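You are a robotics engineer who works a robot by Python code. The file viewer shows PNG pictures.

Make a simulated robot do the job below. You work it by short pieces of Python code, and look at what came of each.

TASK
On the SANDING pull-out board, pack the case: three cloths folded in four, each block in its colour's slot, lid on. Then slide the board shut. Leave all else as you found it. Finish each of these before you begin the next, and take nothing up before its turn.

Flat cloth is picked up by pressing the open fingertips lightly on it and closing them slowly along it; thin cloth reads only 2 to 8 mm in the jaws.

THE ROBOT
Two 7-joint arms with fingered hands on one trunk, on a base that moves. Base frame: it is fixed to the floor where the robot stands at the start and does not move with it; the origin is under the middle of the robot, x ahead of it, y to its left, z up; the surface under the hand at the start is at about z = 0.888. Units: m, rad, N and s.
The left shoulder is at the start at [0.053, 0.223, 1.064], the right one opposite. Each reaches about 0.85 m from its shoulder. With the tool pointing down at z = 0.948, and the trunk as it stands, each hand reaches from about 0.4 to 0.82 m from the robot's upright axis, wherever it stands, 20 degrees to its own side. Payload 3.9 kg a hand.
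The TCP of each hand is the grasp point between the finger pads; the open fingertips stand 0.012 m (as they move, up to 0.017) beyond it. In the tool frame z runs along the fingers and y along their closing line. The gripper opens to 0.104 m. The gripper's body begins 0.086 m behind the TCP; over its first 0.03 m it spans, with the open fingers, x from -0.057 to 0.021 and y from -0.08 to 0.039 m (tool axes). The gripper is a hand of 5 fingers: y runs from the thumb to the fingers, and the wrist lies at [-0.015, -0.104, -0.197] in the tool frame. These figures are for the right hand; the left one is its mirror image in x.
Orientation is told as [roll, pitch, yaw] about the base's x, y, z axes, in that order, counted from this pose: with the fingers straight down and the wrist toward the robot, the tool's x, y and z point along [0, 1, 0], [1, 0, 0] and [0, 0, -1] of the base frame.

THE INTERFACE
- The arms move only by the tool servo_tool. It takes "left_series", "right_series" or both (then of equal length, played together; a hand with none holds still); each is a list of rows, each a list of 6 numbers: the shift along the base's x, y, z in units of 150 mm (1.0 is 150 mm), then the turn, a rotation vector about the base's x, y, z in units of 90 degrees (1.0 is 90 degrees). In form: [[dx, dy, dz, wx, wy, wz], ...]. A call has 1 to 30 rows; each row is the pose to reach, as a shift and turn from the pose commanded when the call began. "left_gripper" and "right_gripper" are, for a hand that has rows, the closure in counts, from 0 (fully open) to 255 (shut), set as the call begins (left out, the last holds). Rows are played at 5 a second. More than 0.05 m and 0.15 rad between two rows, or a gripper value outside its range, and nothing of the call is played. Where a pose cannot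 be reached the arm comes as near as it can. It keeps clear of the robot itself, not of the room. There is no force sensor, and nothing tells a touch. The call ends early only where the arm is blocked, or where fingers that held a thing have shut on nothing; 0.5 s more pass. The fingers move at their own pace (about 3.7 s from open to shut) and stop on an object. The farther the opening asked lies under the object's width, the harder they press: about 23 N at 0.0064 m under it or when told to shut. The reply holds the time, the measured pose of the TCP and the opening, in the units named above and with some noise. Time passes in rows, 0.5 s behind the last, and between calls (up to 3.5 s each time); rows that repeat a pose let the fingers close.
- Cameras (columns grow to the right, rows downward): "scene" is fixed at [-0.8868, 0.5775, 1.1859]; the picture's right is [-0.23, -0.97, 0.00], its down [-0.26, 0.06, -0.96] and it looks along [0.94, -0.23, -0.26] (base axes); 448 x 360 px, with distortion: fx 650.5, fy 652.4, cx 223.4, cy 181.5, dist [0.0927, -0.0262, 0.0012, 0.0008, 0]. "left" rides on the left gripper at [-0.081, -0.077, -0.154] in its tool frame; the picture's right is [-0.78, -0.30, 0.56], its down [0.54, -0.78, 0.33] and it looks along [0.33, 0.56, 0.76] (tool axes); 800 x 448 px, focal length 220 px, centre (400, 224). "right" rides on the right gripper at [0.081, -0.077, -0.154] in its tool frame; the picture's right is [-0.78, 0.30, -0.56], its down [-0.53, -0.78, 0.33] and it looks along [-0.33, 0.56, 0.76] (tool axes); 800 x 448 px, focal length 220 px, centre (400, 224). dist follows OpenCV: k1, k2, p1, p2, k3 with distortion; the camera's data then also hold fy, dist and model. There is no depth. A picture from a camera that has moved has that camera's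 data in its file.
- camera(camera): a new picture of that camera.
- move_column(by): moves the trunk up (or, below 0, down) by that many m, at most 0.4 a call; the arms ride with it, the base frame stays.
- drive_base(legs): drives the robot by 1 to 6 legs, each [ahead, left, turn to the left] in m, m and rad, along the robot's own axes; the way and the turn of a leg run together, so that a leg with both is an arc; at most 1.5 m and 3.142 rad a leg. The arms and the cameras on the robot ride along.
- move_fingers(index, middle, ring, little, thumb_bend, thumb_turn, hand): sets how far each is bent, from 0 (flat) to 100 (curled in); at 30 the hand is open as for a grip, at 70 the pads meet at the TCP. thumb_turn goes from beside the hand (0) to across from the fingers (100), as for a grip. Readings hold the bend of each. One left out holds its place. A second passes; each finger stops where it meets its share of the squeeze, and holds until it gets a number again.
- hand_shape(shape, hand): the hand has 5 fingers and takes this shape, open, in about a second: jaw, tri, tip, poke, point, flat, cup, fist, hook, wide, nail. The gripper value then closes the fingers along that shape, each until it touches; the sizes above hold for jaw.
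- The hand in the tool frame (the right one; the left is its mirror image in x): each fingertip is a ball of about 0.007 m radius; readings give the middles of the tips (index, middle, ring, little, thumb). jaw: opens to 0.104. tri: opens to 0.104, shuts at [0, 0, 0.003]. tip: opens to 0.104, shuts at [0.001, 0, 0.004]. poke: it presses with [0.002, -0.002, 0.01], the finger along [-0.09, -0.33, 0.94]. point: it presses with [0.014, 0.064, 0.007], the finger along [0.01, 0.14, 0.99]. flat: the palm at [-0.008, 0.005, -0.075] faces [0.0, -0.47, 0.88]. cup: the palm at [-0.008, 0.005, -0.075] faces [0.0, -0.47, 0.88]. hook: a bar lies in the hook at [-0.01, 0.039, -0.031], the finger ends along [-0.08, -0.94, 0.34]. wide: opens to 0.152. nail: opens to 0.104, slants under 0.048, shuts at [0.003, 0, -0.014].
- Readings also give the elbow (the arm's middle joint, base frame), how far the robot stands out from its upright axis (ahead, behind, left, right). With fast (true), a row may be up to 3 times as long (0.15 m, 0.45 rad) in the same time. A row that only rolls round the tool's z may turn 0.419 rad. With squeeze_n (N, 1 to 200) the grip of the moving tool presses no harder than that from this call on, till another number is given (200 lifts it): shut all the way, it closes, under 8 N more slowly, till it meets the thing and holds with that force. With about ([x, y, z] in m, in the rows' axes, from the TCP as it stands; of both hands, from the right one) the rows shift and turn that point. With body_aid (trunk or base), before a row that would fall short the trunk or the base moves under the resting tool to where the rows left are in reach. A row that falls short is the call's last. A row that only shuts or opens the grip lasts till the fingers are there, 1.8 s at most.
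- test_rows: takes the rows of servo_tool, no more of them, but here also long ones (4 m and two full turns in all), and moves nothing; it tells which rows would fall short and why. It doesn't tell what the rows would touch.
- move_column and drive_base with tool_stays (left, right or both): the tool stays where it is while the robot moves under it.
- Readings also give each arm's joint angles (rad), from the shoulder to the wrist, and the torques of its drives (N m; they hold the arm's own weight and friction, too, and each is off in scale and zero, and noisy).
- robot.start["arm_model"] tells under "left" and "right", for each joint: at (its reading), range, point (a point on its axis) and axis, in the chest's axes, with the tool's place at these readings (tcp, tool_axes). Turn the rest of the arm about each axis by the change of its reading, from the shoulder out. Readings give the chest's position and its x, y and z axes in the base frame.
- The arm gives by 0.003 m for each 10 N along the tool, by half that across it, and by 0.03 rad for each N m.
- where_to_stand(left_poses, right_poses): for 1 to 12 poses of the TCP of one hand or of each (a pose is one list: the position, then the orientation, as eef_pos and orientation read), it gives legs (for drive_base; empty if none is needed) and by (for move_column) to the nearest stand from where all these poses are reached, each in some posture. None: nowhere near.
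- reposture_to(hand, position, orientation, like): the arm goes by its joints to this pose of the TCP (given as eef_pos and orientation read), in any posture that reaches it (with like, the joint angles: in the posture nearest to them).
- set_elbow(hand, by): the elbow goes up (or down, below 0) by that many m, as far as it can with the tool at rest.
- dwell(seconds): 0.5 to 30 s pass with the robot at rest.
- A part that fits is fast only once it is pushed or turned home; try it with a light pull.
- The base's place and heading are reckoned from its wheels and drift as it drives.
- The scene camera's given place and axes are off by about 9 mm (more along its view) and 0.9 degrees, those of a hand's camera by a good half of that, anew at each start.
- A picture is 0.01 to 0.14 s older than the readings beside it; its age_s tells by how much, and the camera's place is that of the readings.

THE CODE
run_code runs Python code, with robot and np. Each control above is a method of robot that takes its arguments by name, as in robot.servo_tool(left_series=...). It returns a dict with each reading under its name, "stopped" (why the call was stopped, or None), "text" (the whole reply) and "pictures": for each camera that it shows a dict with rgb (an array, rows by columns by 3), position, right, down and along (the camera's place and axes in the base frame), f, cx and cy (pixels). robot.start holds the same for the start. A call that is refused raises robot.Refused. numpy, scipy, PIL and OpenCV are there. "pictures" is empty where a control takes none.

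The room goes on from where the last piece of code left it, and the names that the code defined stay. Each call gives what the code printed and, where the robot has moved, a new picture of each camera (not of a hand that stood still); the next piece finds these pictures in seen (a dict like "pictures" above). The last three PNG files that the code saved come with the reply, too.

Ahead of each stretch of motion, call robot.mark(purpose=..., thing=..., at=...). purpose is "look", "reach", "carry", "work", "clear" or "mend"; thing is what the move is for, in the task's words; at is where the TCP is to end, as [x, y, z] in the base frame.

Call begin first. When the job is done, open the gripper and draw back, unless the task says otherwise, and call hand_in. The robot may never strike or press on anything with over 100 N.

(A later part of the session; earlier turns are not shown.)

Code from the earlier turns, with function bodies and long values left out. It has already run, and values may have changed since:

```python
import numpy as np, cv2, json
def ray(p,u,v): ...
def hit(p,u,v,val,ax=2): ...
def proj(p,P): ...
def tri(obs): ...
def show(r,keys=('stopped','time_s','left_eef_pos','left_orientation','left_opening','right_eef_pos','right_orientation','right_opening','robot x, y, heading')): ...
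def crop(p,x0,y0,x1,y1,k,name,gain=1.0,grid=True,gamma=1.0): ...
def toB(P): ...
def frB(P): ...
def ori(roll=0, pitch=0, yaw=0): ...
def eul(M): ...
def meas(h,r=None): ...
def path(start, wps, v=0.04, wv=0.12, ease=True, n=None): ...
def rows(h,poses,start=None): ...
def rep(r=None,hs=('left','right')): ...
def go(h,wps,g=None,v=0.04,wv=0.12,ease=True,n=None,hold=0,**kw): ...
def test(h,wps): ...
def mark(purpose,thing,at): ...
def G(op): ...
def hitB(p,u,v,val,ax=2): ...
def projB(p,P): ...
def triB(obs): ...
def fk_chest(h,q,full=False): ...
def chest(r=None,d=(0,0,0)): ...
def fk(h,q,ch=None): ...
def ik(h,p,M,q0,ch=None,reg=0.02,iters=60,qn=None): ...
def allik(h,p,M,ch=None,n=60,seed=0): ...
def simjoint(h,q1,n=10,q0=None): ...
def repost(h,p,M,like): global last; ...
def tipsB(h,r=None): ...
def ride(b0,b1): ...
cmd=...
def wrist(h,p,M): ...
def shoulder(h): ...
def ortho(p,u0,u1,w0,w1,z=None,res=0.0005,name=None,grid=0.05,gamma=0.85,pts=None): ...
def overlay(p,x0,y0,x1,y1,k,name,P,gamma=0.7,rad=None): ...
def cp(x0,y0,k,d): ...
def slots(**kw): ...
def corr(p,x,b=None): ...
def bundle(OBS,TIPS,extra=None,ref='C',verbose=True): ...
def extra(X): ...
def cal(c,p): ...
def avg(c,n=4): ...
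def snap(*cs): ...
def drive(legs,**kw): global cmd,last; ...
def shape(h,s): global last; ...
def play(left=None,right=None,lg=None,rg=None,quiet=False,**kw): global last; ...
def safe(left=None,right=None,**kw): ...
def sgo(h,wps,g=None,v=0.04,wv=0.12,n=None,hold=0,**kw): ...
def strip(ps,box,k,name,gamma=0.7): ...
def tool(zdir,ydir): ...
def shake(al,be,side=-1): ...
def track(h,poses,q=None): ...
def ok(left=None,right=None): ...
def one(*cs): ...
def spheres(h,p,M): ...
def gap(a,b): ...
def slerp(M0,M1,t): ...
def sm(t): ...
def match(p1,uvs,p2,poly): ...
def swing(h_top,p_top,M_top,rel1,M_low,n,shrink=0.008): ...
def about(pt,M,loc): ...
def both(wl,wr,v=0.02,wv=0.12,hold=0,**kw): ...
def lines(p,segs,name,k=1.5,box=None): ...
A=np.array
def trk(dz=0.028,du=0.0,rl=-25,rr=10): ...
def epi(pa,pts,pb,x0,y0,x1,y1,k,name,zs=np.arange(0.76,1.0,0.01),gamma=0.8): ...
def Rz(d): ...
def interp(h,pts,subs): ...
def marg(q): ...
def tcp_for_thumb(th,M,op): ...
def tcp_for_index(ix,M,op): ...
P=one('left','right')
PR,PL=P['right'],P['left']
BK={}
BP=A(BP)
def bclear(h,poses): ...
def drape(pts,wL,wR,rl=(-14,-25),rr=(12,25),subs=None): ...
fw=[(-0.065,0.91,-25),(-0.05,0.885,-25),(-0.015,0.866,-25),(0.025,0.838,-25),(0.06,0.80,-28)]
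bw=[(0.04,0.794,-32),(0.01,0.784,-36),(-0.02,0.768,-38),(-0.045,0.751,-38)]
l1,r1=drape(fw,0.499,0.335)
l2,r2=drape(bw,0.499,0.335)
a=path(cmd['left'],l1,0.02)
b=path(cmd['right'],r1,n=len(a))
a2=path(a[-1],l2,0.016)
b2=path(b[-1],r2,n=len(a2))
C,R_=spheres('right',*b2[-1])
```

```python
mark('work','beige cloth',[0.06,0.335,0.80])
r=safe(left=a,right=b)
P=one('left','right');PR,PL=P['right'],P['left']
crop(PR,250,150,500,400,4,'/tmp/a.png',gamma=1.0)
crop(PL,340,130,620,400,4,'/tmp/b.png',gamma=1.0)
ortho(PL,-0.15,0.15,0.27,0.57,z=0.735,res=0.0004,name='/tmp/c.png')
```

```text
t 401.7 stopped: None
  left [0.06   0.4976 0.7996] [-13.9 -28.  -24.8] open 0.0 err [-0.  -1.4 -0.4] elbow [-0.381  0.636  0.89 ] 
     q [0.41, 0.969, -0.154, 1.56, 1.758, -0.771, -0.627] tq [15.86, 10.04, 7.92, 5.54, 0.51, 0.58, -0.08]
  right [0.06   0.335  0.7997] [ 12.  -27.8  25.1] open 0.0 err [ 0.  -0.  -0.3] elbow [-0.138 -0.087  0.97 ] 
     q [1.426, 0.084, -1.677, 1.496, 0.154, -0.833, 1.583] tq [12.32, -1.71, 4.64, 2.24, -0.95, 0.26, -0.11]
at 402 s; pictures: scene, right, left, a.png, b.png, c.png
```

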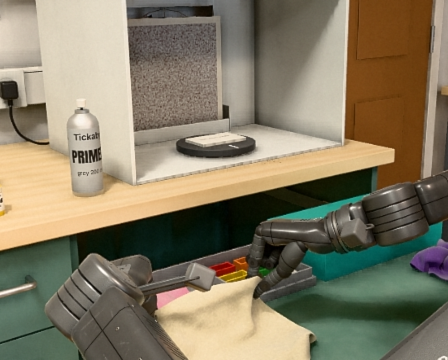

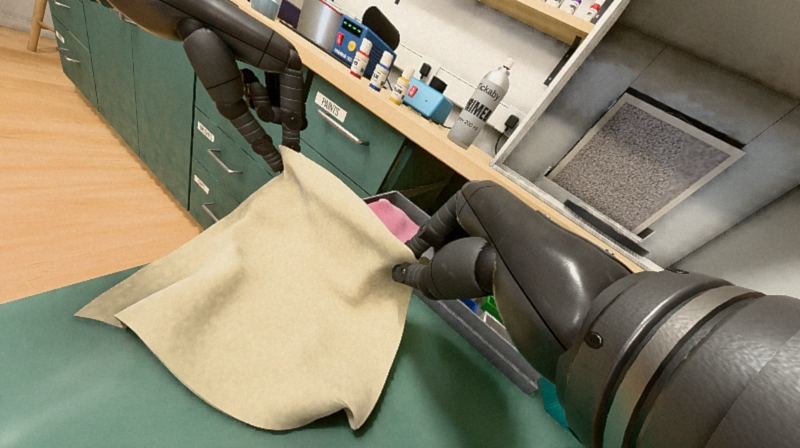

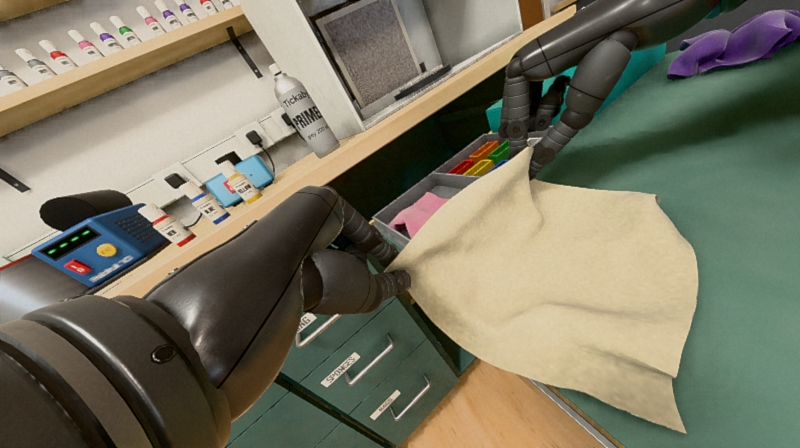

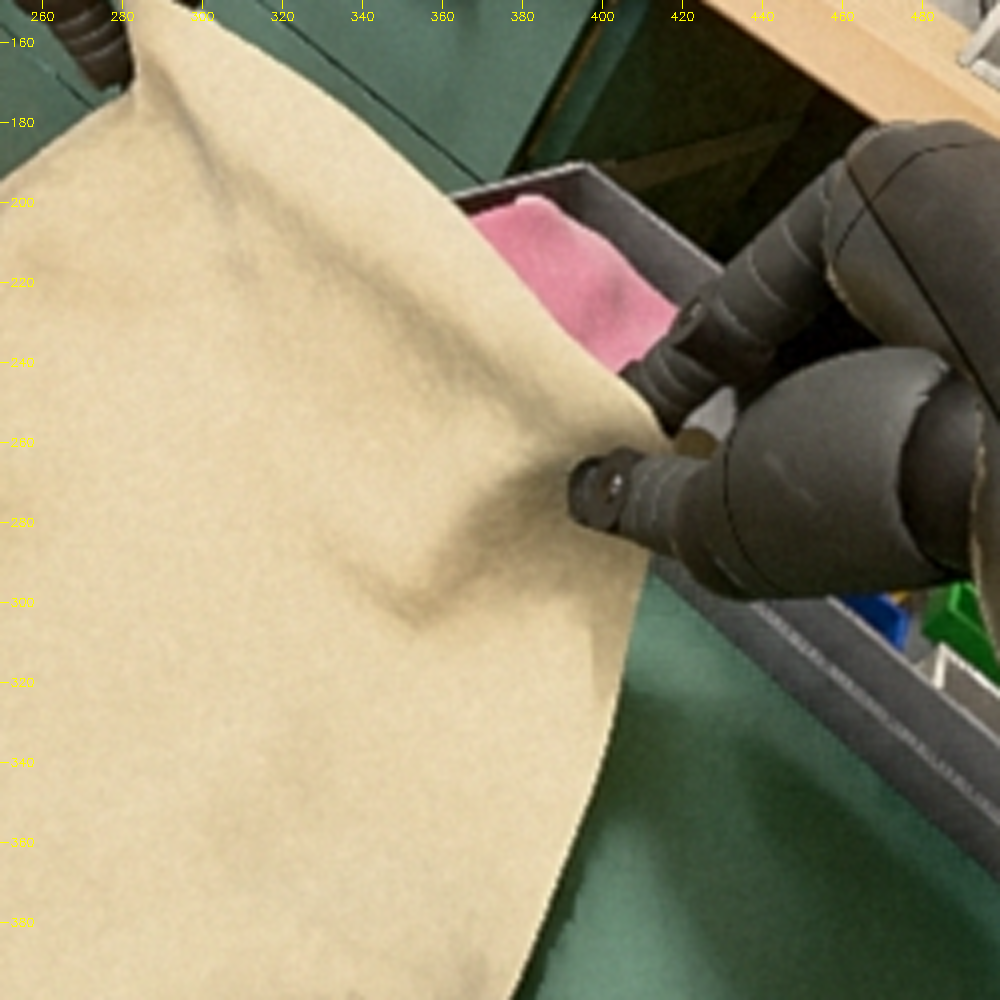

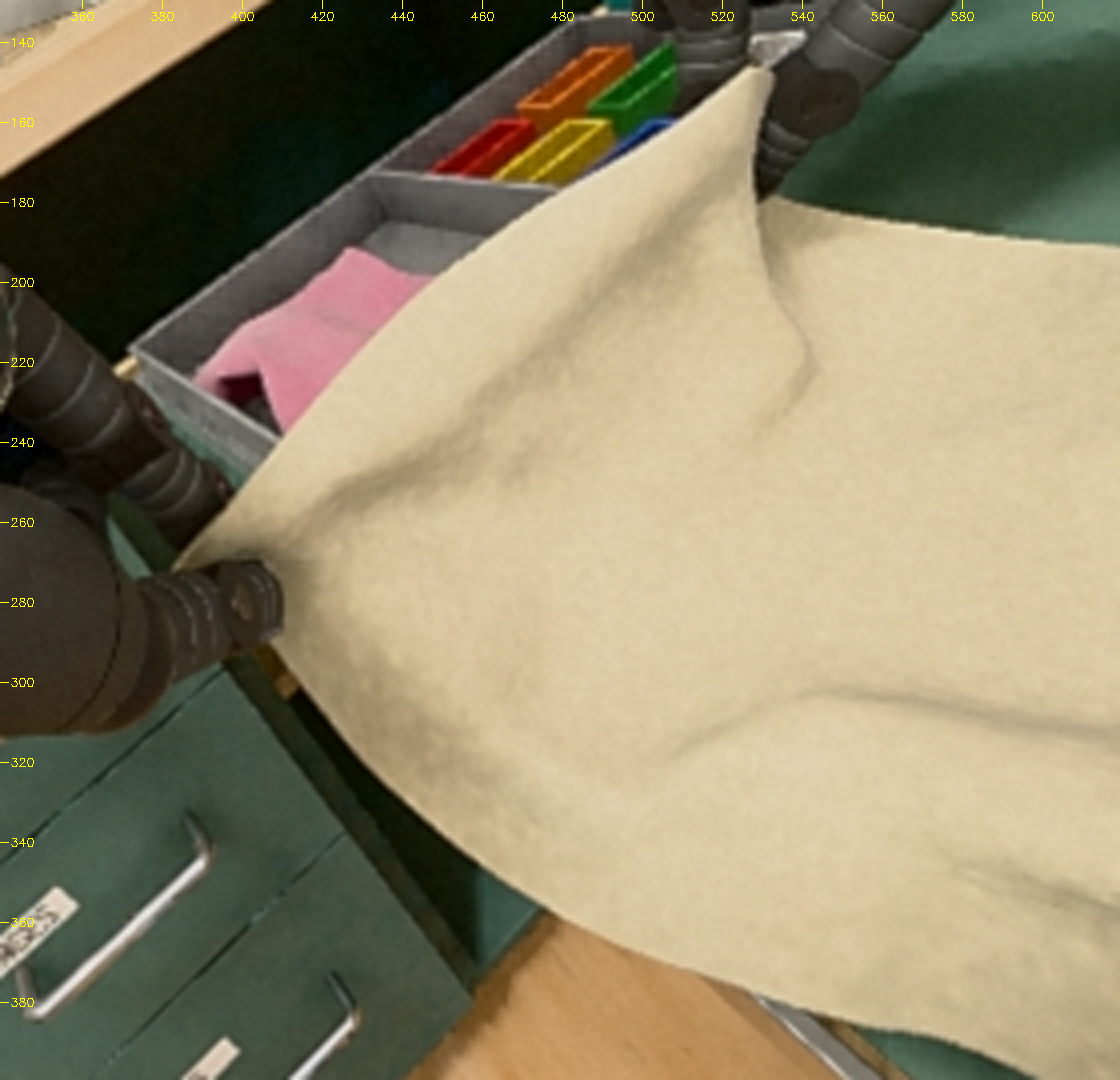

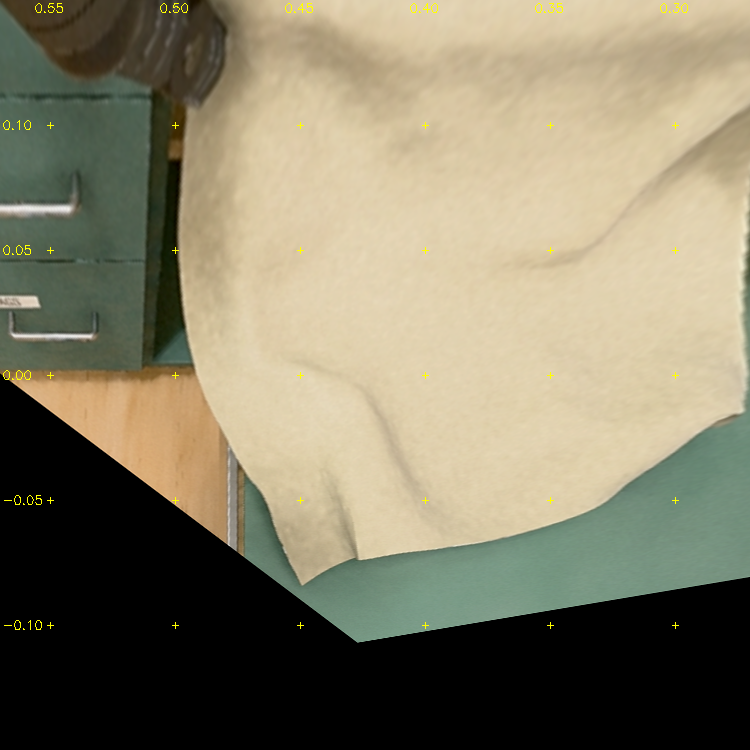

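```python
print('Lcorner',triB([(PR,74,315),(PL,686,433)]))
print('pleat',triB([(PR,115,315),(PL,675,377)]))
print('Rcorner',triB([(PR,355,430),(PL,657,200)]),triB([(PR,345,408),(PL,657,195)]))
print('Rc scene',triB([(P['right'],355,430),(one('scene')['scene'],313,345)]))
crop(PR,60,250,430,448,3,'/tmp/a.png',gamma=1.3)
crop(PL,520,170,720,448,4,'/tmp/b.png',gamma=1.3)
ortho(PR,-0.15,0.15,0.24,0.54,z=0.735,res=0.0004,name='/tmp/c.png')
```

```text
Lcorner (array([-0.0847,  0.4481,  0.7326]), array([0.8, 1. ]))
pleat (array([-0.0749,  0.4308,  0.7436]), array([0.1, 0.2]))
Rcorner (array([-0.0222,  0.2885,  0.7409]), array([3. , 2.3])) (array([-0.0257,  0.3025,  0.7565]), array([2.5, 2. ]))
Rc scene (array([-0.0175,  0.2874,  0.7287]), array([2.5, 0.9]))
at 402 s; pictures: a.png, b.png, c.png
```

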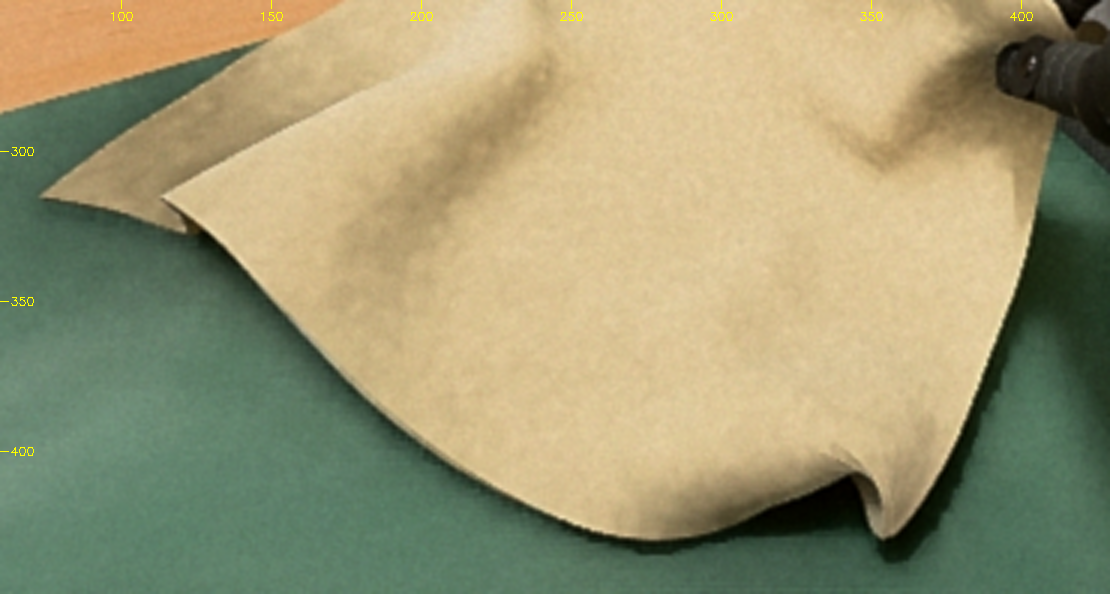

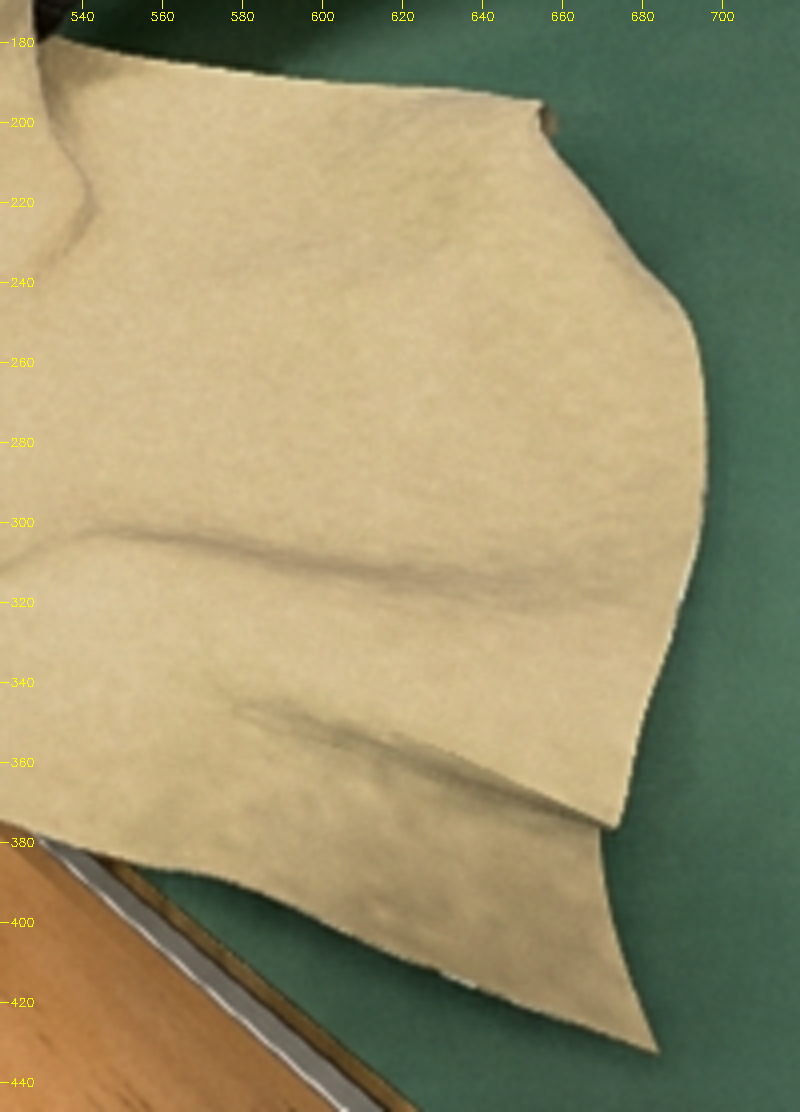

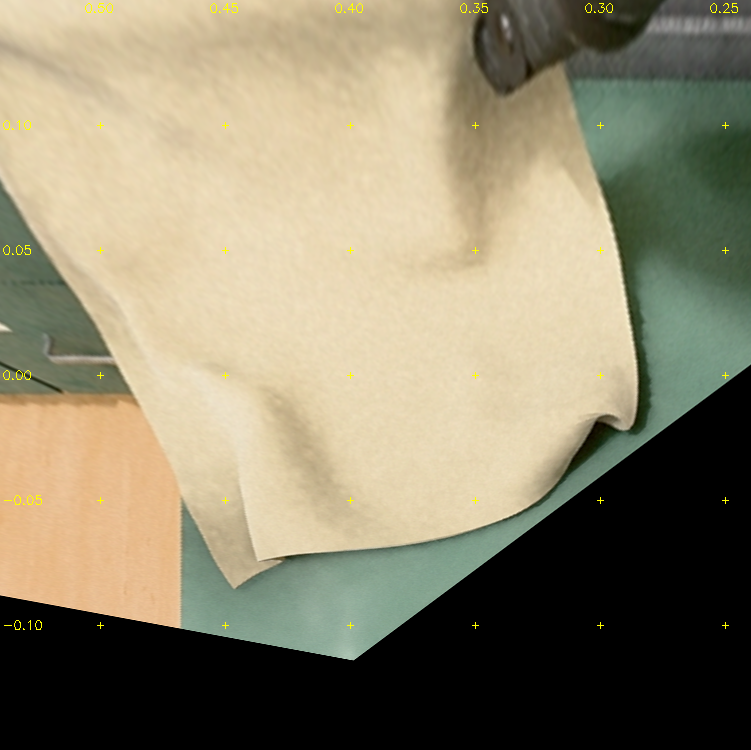

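```python
wl=[(A([0.125,0.499,0.808]),ori(-14,-28,-25))];wr=[(A([0.135,0.336,0.812]),ori(12,-28,25))]
mark('work','beige cloth',wr[-1][0])
r=both(wl,wr,v=0.014)
P=one('left','right','scene');PR,PL,PS=P['right'],P['left'],P['scene']
crop(PR,40,230,440,448,3,'/tmp/a.png',gamma=1.3)
ortho(PL,-0.12,0.18,0.24,0.54,z=0.735,res=0.0004,name='/tmp/b.png')
ortho(PR,-0.12,0.18,0.24,0.54,z=0.735,res=0.0004,name='/tmp/c.png')
```

```text
t 403.8 stopped: None
  left [0.1251 0.4978 0.8076] [-13.7 -28.  -24.9] open 0.0 err [ 0.1 -1.2 -0.4] elbow [-0.315  0.608  0.887] 
     q [0.707, 0.84, -0.278, 1.304, 1.691, -0.873, -0.679] tq [18.78, 8.23, 7.52, 6.14, 0.6, 0.55, -0.01]
  right [0.135  0.3367 0.8115] [ 12.  -27.8  25.1] open 0.0 err [-0.   0.7 -0.5] elbow [-0.133 -0.062  0.993] 
     q [1.499, 0.005, -1.686, 1.185, 0.312, -0.599, 1.48] tq [14.15, -0.31, 4.69, 1.63, -0.71, 0.16, -0.1]
at 404 s; pictures: scene, right, left, a.png, b.png, c.png
```

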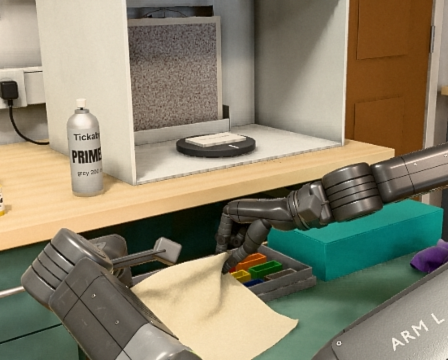

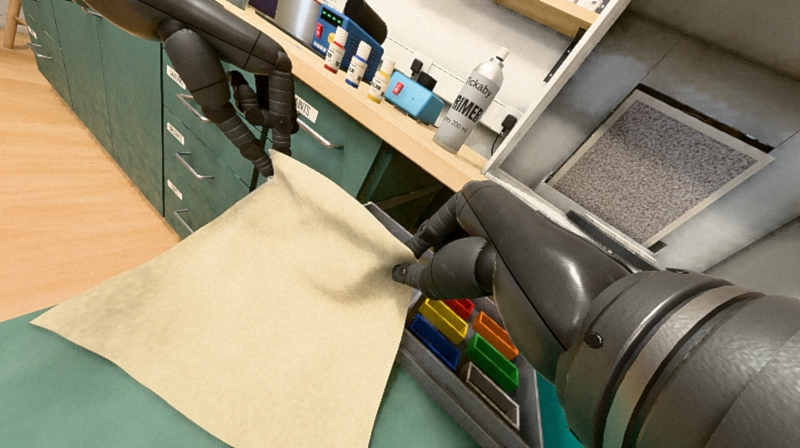

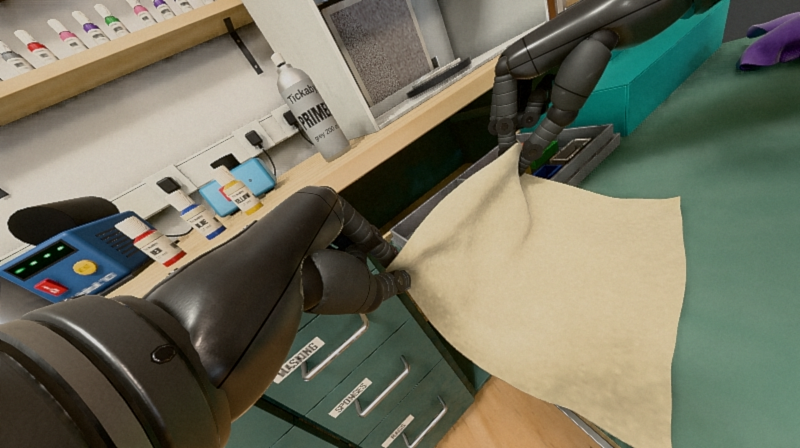

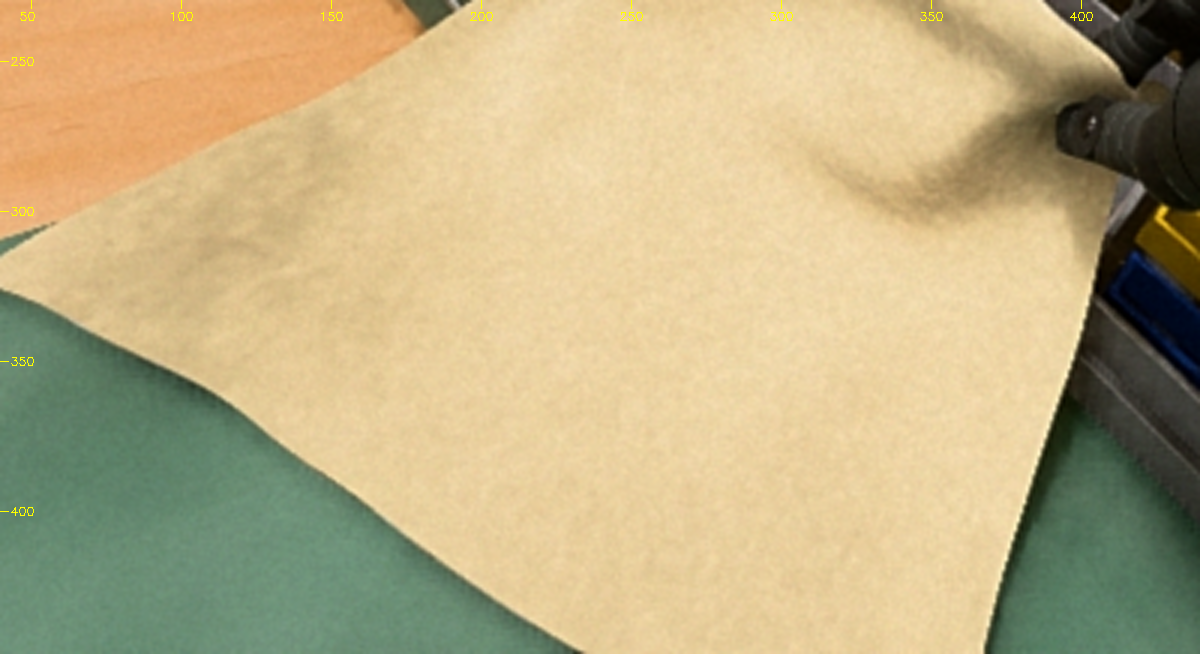

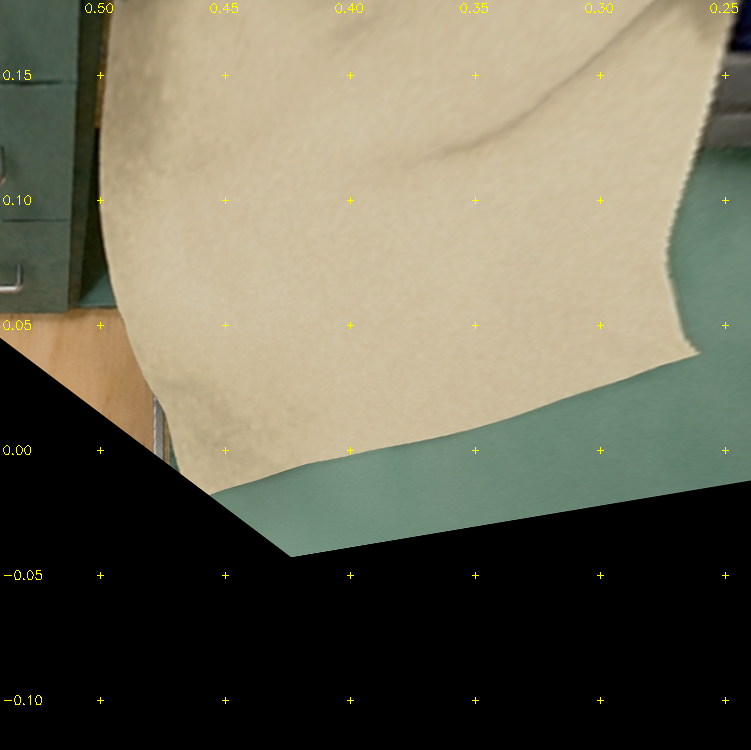

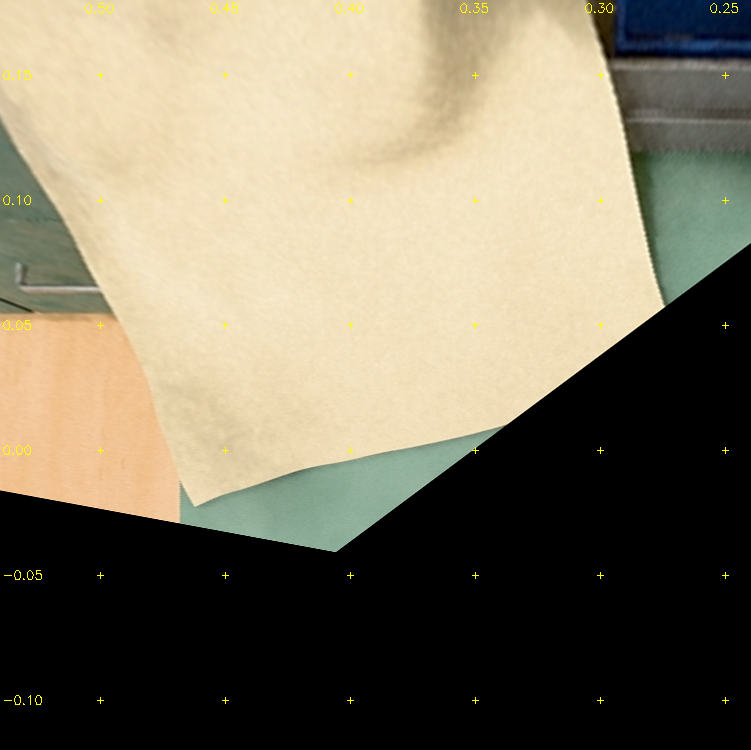

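```python
def D2(ptsL,ptsR,wL=0.503,wR=0.345):
    return [(A([u,wL,z]),ori(-14,p,-25)) for u,z,p in ptsL],[(A([u,wR,z]),ori(12,p,25)) for u,z,p in ptsR]
upL=[(0.085,0.86,-28),(0.03,0.915,-28),(-0.03,0.935,-28),(-0.095,0.93,-25)]
upR=[(0.09,0.85,-28),(0.035,0.89,-28),(-0.03,0.903,-28),(-0.095,0.898,-25)]
fwL=[(-0.088,0.90,-25),(-0.06,0.878,-26),(-0.015,0.851,-28),(0.03,0.826,-30),(0.075,0.815,-32)]
fwR=[(-0.09,0.868,-25),(-0.07,0.848,-26),(-0.033,0.826,-28),(0.006,0.806,-30),(0.048,0.799,-32)]
l1,r1=D2(upL,upR);l2,r2=D2(fwL,fwR)
def sync(l,r_,subs):
    return interp('left',l,subs),interp('right',r_,subs)
```

```text
at 404 s; pictures: none, as the robot has not moved
```

```python
a=interp('left',l1+l2,[3,3,3,4,2,2,3,3,4]);b=interp('right',r1+r2,[3,3,3,4,2,2,3,3,4])
print(len(a),bclear('right',b),min(gap(x,y) for x,y in zip(a,b)),max(np.linalg.norm(x[0]-y[0]) for x,y in zip(a,b)))
mark('mend','beige cloth',r2[-1][0])
r=safe(left=a,right=b)
P=one('left','right');PR,PL=P['right'],P['left']
ortho(PL,-0.15,0.15,0.26,0.56,z=0.735,res=0.0004,name='/tmp/b.png')
ortho(PR,-0.15,0.15,0.26,0.56,z=0.735,res=0.0004,name='/tmp/c.png')
```

```text
27 0.0844 0.13314056578294226 0.16154978592784738
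t 409.8 stopped: None
  left [0.0743 0.5018 0.8147] [-13.9 -31.7 -24.9] open 0.0 err [-0.7 -1.2 -0.3] elbow [-0.37   0.618  0.869] 
     q [0.436, 0.874, -0.049, 1.518, 1.719, -0.852, -0.677] tq [15.18, 9.65, 7.82, 6.11, 0.55, 0.57, 0.04]
  right [0.0481 0.3456 0.7988] [ 12.1 -31.8  25.1] open 0.0 err [ 0.1  0.6 -0.2] elbow [-0.137 -0.08   0.975] 
     q [1.449, 0.061, -1.759, 1.525, 0.019, -0.871, 1.744] tq [12.29, -0.63, 4.73, 2.14, -1.06, -0.15, -0.11]
at 410 s; pictures: scene, right, left, b.png, c.png
```

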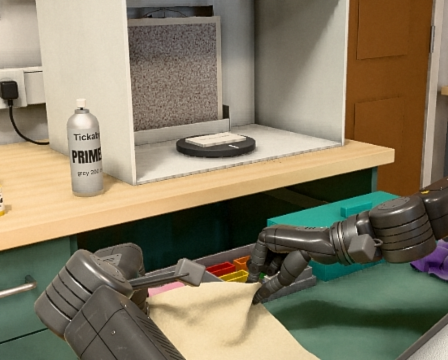

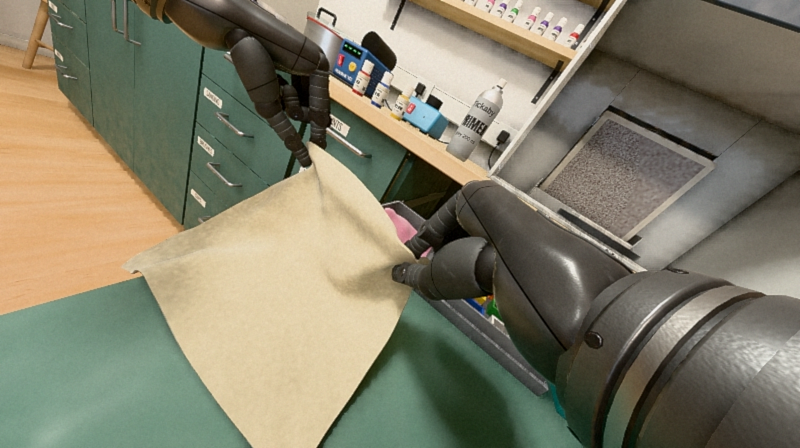

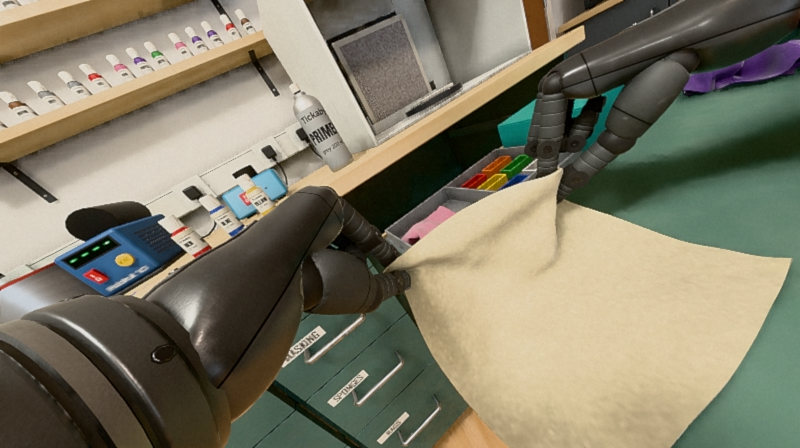

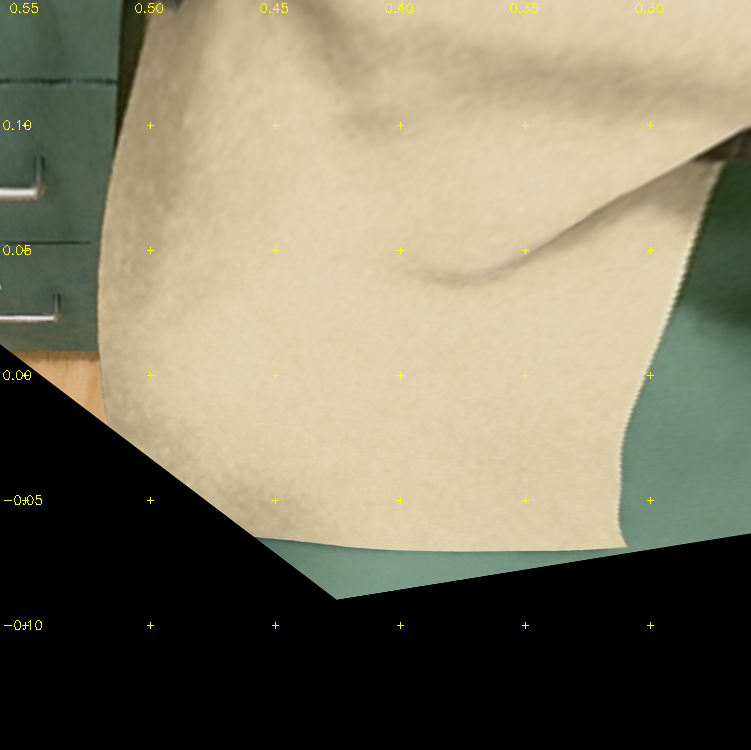

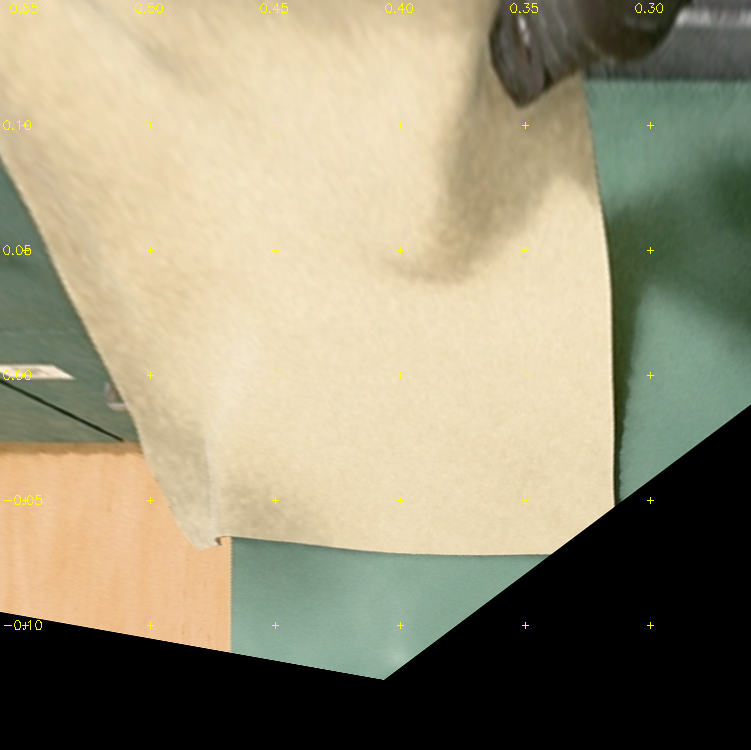

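```python
PS=one('scene')['scene']
print('Lcorner top',triB([(PR,311,143),(PL,381,273)]))
epi(PR,[(335,158),(357,178),(378,201),(392,228)],PL,370,140,600,320,5,'/tmp/a.png',zs=np.arange(0.78,0.86,0.01),gamma=1.1)
crop(PS,150,240,300,340,7,'/tmp/b.png',gamma=1.0)
crop(PR,380,225,450,300,12,'/tmp/c.png',gamma=0.7)
for px in [(335,158),(357,178),(378,201),(392,228)]: print(px,[np.round(hitB(PR,*px,z),3).tolist() for z in(0.81,0.82,0.83)])
```

```text
Lcorner top (array([0.0802, 0.5131, 0.8227]), array([1.7, 2.3]))
(335, 158) [[0.127, 0.511, 0.81], [0.1, 0.49, 0.82], [0.074, 0.47, 0.83]]
(357, 178) [[0.117, 0.462, 0.81], [0.091, 0.447, 0.82], [0.066, 0.432, 0.83]]
(378, 201) [[0.099, 0.415, 0.81], [0.076, 0.405, 0.82], [0.052, 0.395, 0.83]]
(392, 228) [[0.067, 0.376, 0.81], [0.047, 0.37, 0.82], [0.027, 0.365, 0.83]]
at 410 s; pictures: a.png, b.png, c.png
```

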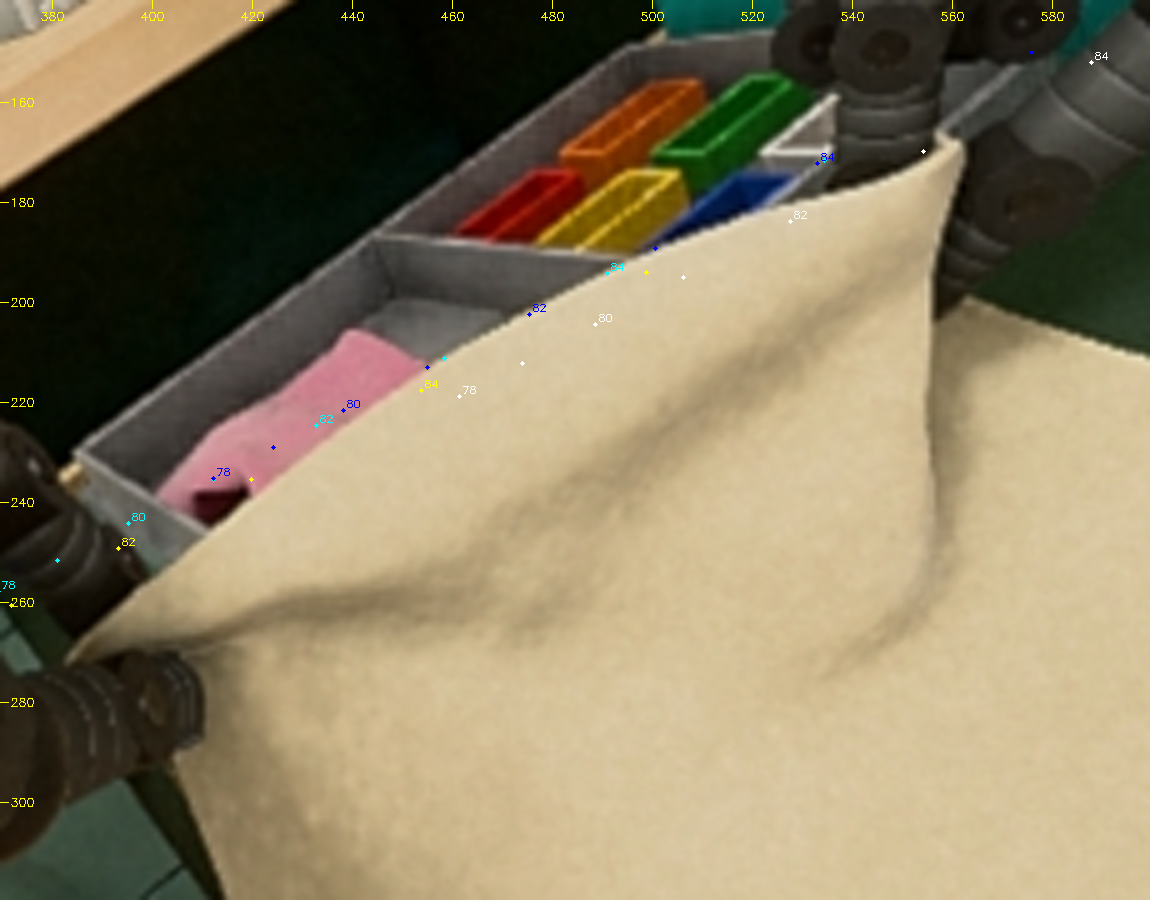

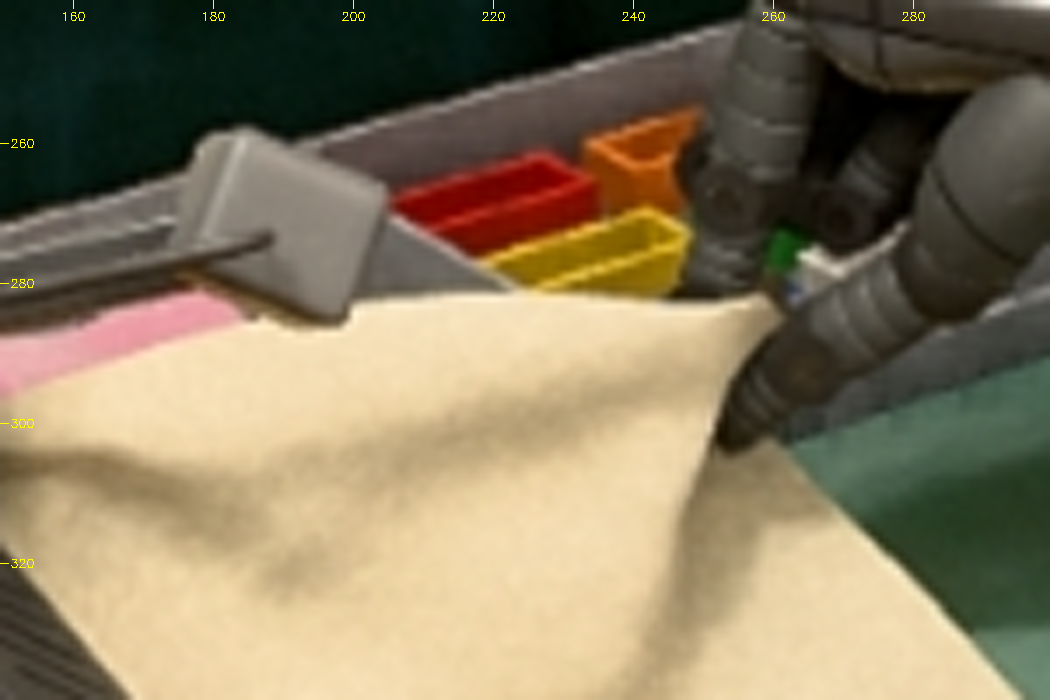

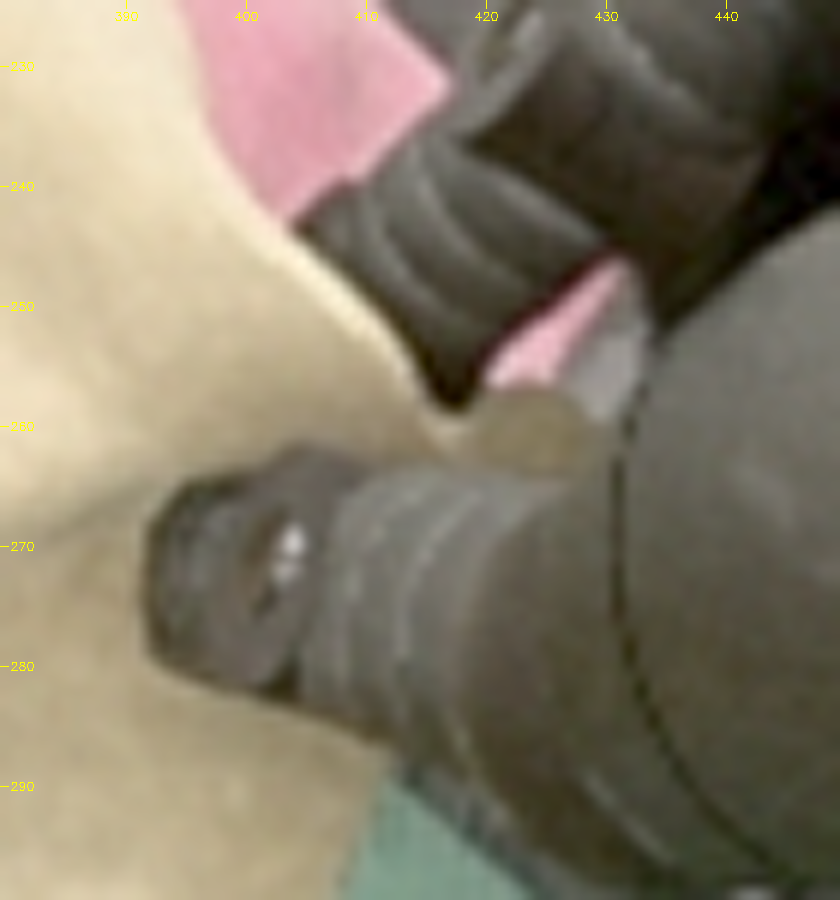

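```python
bL=[(0.05,0.803,-37),(0.02,0.797,-42),(-0.015,0.783,-44),(-0.043,0.767,-44),(-0.058,0.752,-42)]
bR=[(0.038,0.782,-37),(0.02,0.776,-42),(0.0,0.768,-44),(-0.02,0.759,-43),(-0.032,0.752,-40)]
l1,r1=D2(bL,bR)
a=interp('left',l1,[2,2,2,2,3]);b=interp('right',r1,[2,2,2,2,3])
print(len(a),bclear('right',b),min(gap(x,y) for x,y in zip(a,b)),max(np.linalg.norm(x[0]-y[0]) for x,y in zip(a,b)))
assert bclear('right',b)>0.008
mark('work','beige cloth',r1[-1][0])
r=safe(left=a,right=b)
P=one('left','right');PR,PL=P['right'],P['left']
crop(PR,230,130,480,380,4,'/tmp/a.png',gamma=1.1)
crop(PL,350,130,630,380,4,'/tmp/b.png',gamma=1.1)
```

```text
11 0.0014 0.13600222756408697 0.16027008454480832
Traceback (most recent call last):
  File "code211", line 6, in <module>
    assert bclear('right',b)>0.008
           ^^^^^^^^^^^^^^^^^^^^^^^
AssertionError
at 410 s; pictures: none, as the robot has not moved
```

```python
bR=[(0.038,0.782,-37),(0.02,0.776,-42),(0.0,0.768,-42),(-0.02,0.759,-38),(-0.032,0.752,-34)]
l1,r1=D2(bL,bR)
a=interp('left',l1,[2,2,2,2,3]);b=interp('right',r1,[2,2,2,2,3])
print(len(a),bclear('right',b))
assert bclear('right',b)>0.008
mark('work','beige cloth',r1[-1][0])
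r=safe(left=a,right=b)
P=one('left','right');PR,PL=P['right'],P['left']
crop(PR,230,130,480,380,4,'/tmp/a.png',gamma=1.1)
crop(PL,350,130,630,380,4,'/tmp/b.png',gamma=1.1)
```

```text
11 0.0146
t 413.4 stopped: None
  left [-0.0591  0.5021  0.7524] [-13.8 -41.9 -25. ] open 0.0 err [-1.1 -0.9  0.4] elbow [-0.513  0.572  0.817] 
     q [-0.173, 0.648, 0.401, 1.758, 1.976, -0.857, -1.131] tq [6.39, 8.52, 6.27, 6.89, 0.79, 0.22, 0.0]
  right [-0.0307  0.3452  0.7514] [ 11.8 -34.1  25.1] open 0.0 err [ 1.3  0.2 -0.6] elbow [-0.159 -0.084  0.917] 
     q [1.262, 0.07, -1.805, 1.681, -0.236, -1.065, 1.799] tq [11.13, -2.61, 4.56, 3.16, -0.99, 0.01, -0.12]
at 413 s; pictures: scene, right, left, a.png, b.png
```

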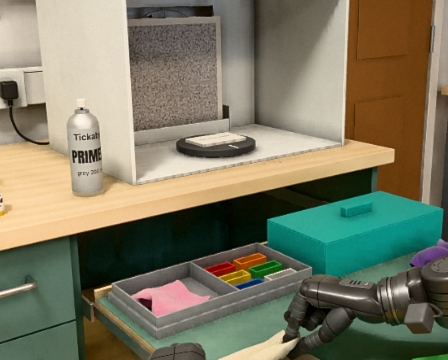

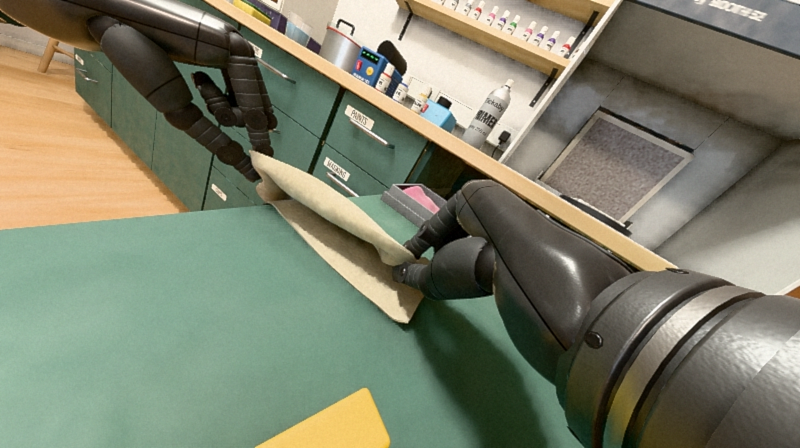

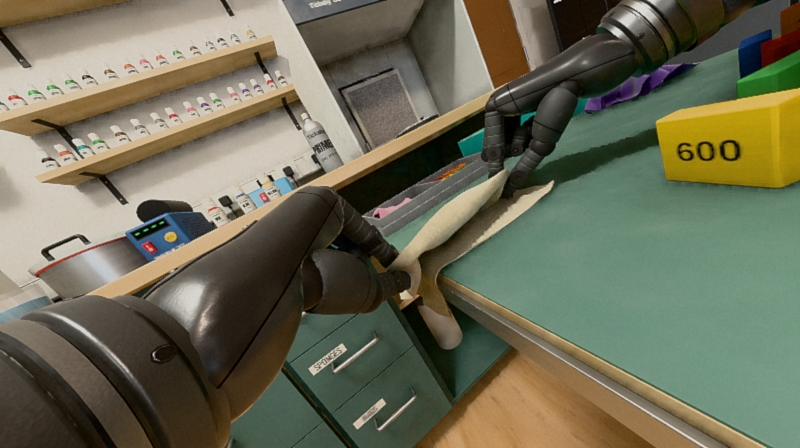

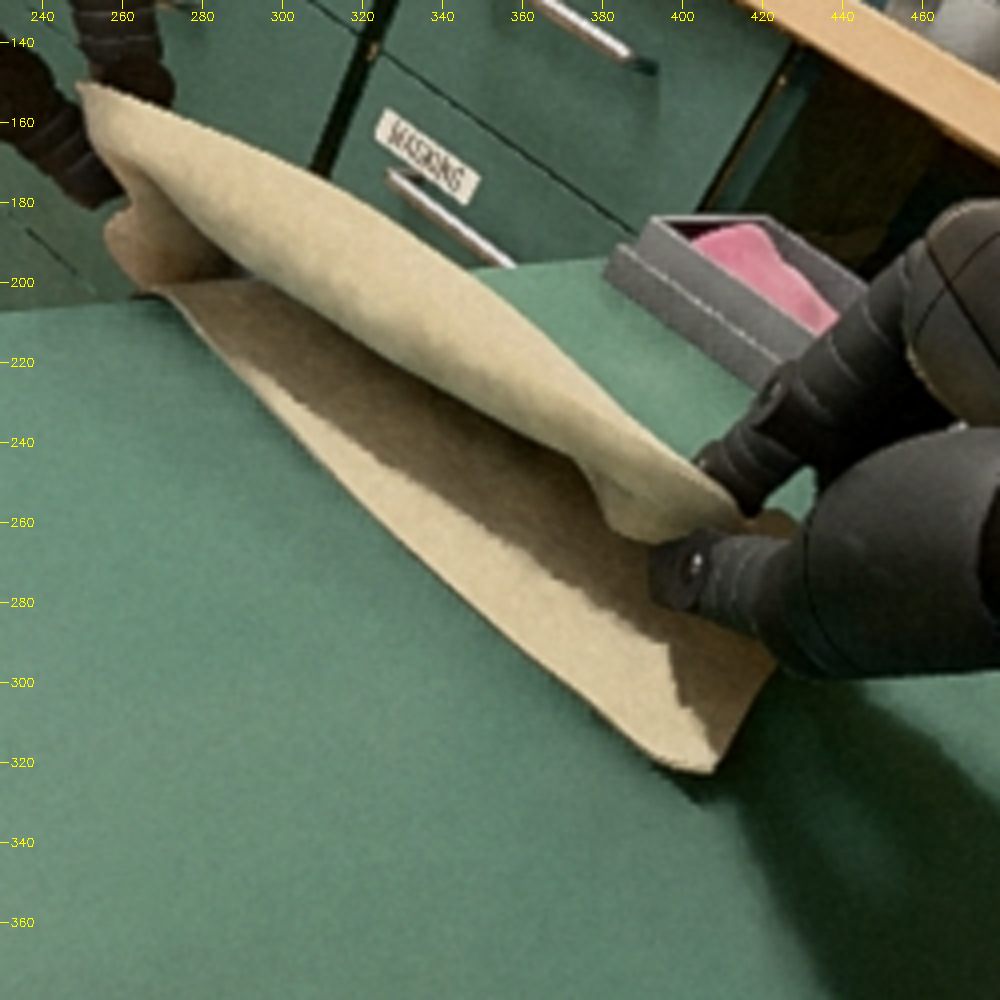

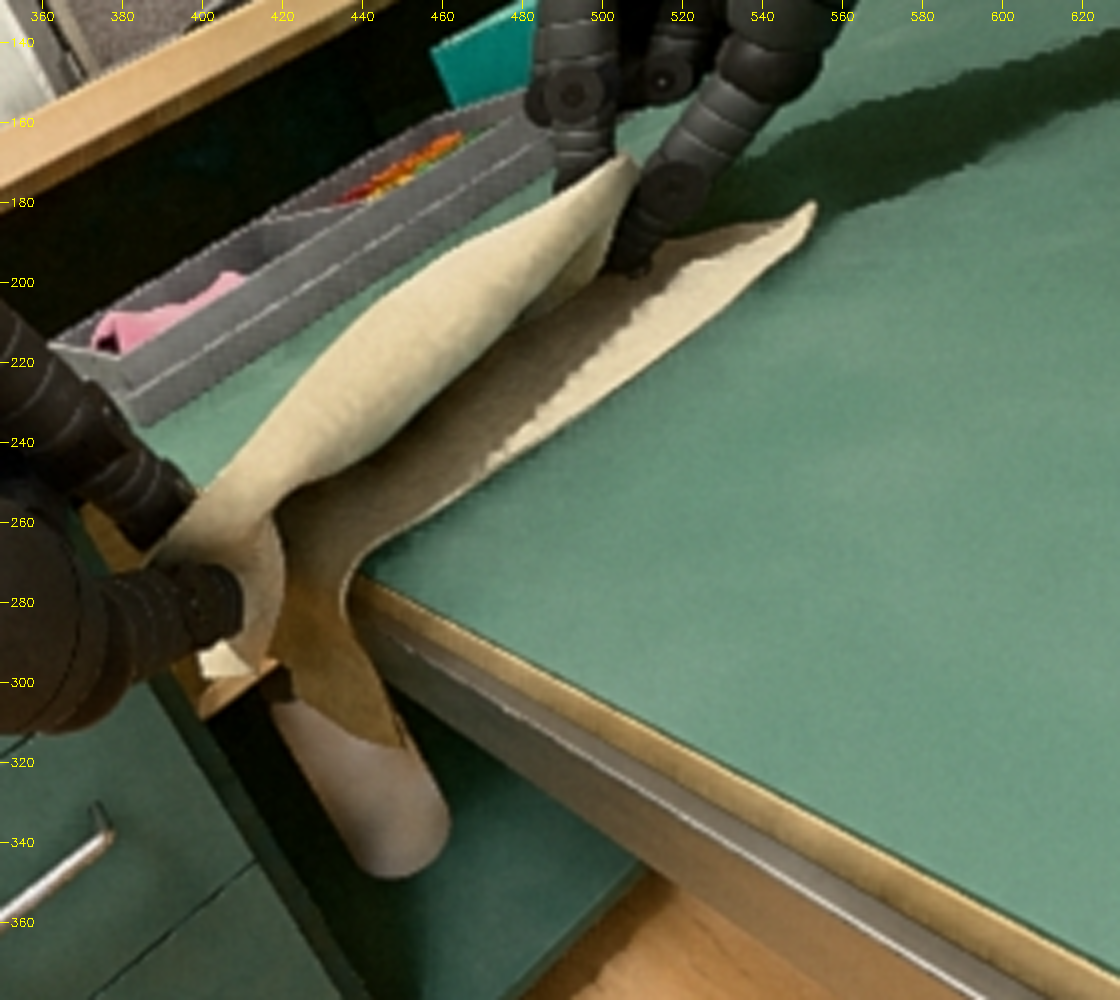

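```python
def curvetri(pa,pts,pb,poly):
    poly=A(poly,float);out=[]
    dense=np.concatenate([poly[i]+(poly[i+1]-poly[i])*np.linspace(0,1,20)[:,None] for i in range(len(poly)-1)])
    for p_ in pts:
        best=min((triB([(pa,*p_),(pb,*q_)]) for q_ in dense),key=lambda t:t[1].sum())
        out.append(best);print(p_,np.round(best[0],4),best[1])
    return out
print('edge');curvetri(PR,[(275,157),(312,174),(350,200),(385,237),(408,254)],PL,[(386,268),(400,252),(420,228),(435,210),(455,195),(480,183),(504,168)])
print('ridge');curvetri(PR,[(285,192),(300,204),(340,228),(374,244)],PL,[(418,256),(435,245),(460,226),(480,208),(500,186)]);
```

```text
edge
(275, 157) [-0.0686  0.4745  0.7758] [0. 0.]
(312, 174) [-0.0522  0.4491  0.7762] [0. 0.]
(350, 200) [0.0137 0.4432 0.7481] [0. 0.]
(385, 237) [-0.0618  0.3624  0.7776] [1.  0.7]
(408, 254) [-0.0447  0.3443  0.771 ] [2.5 1.9]
ridge
(285, 192) [-0.077   0.4448  0.762 ] [0. 0.]
(300, 204) [-0.0837  0.4221  0.7675] [0.6 0.5]
(340, 228) [-0.0545  0.4015  0.7546] [0.6 0.5]
(374, 244) [0.0298 0.3962 0.7131] [0. 0.]
at 413 s; pictures: none, as the robot has not moved
```

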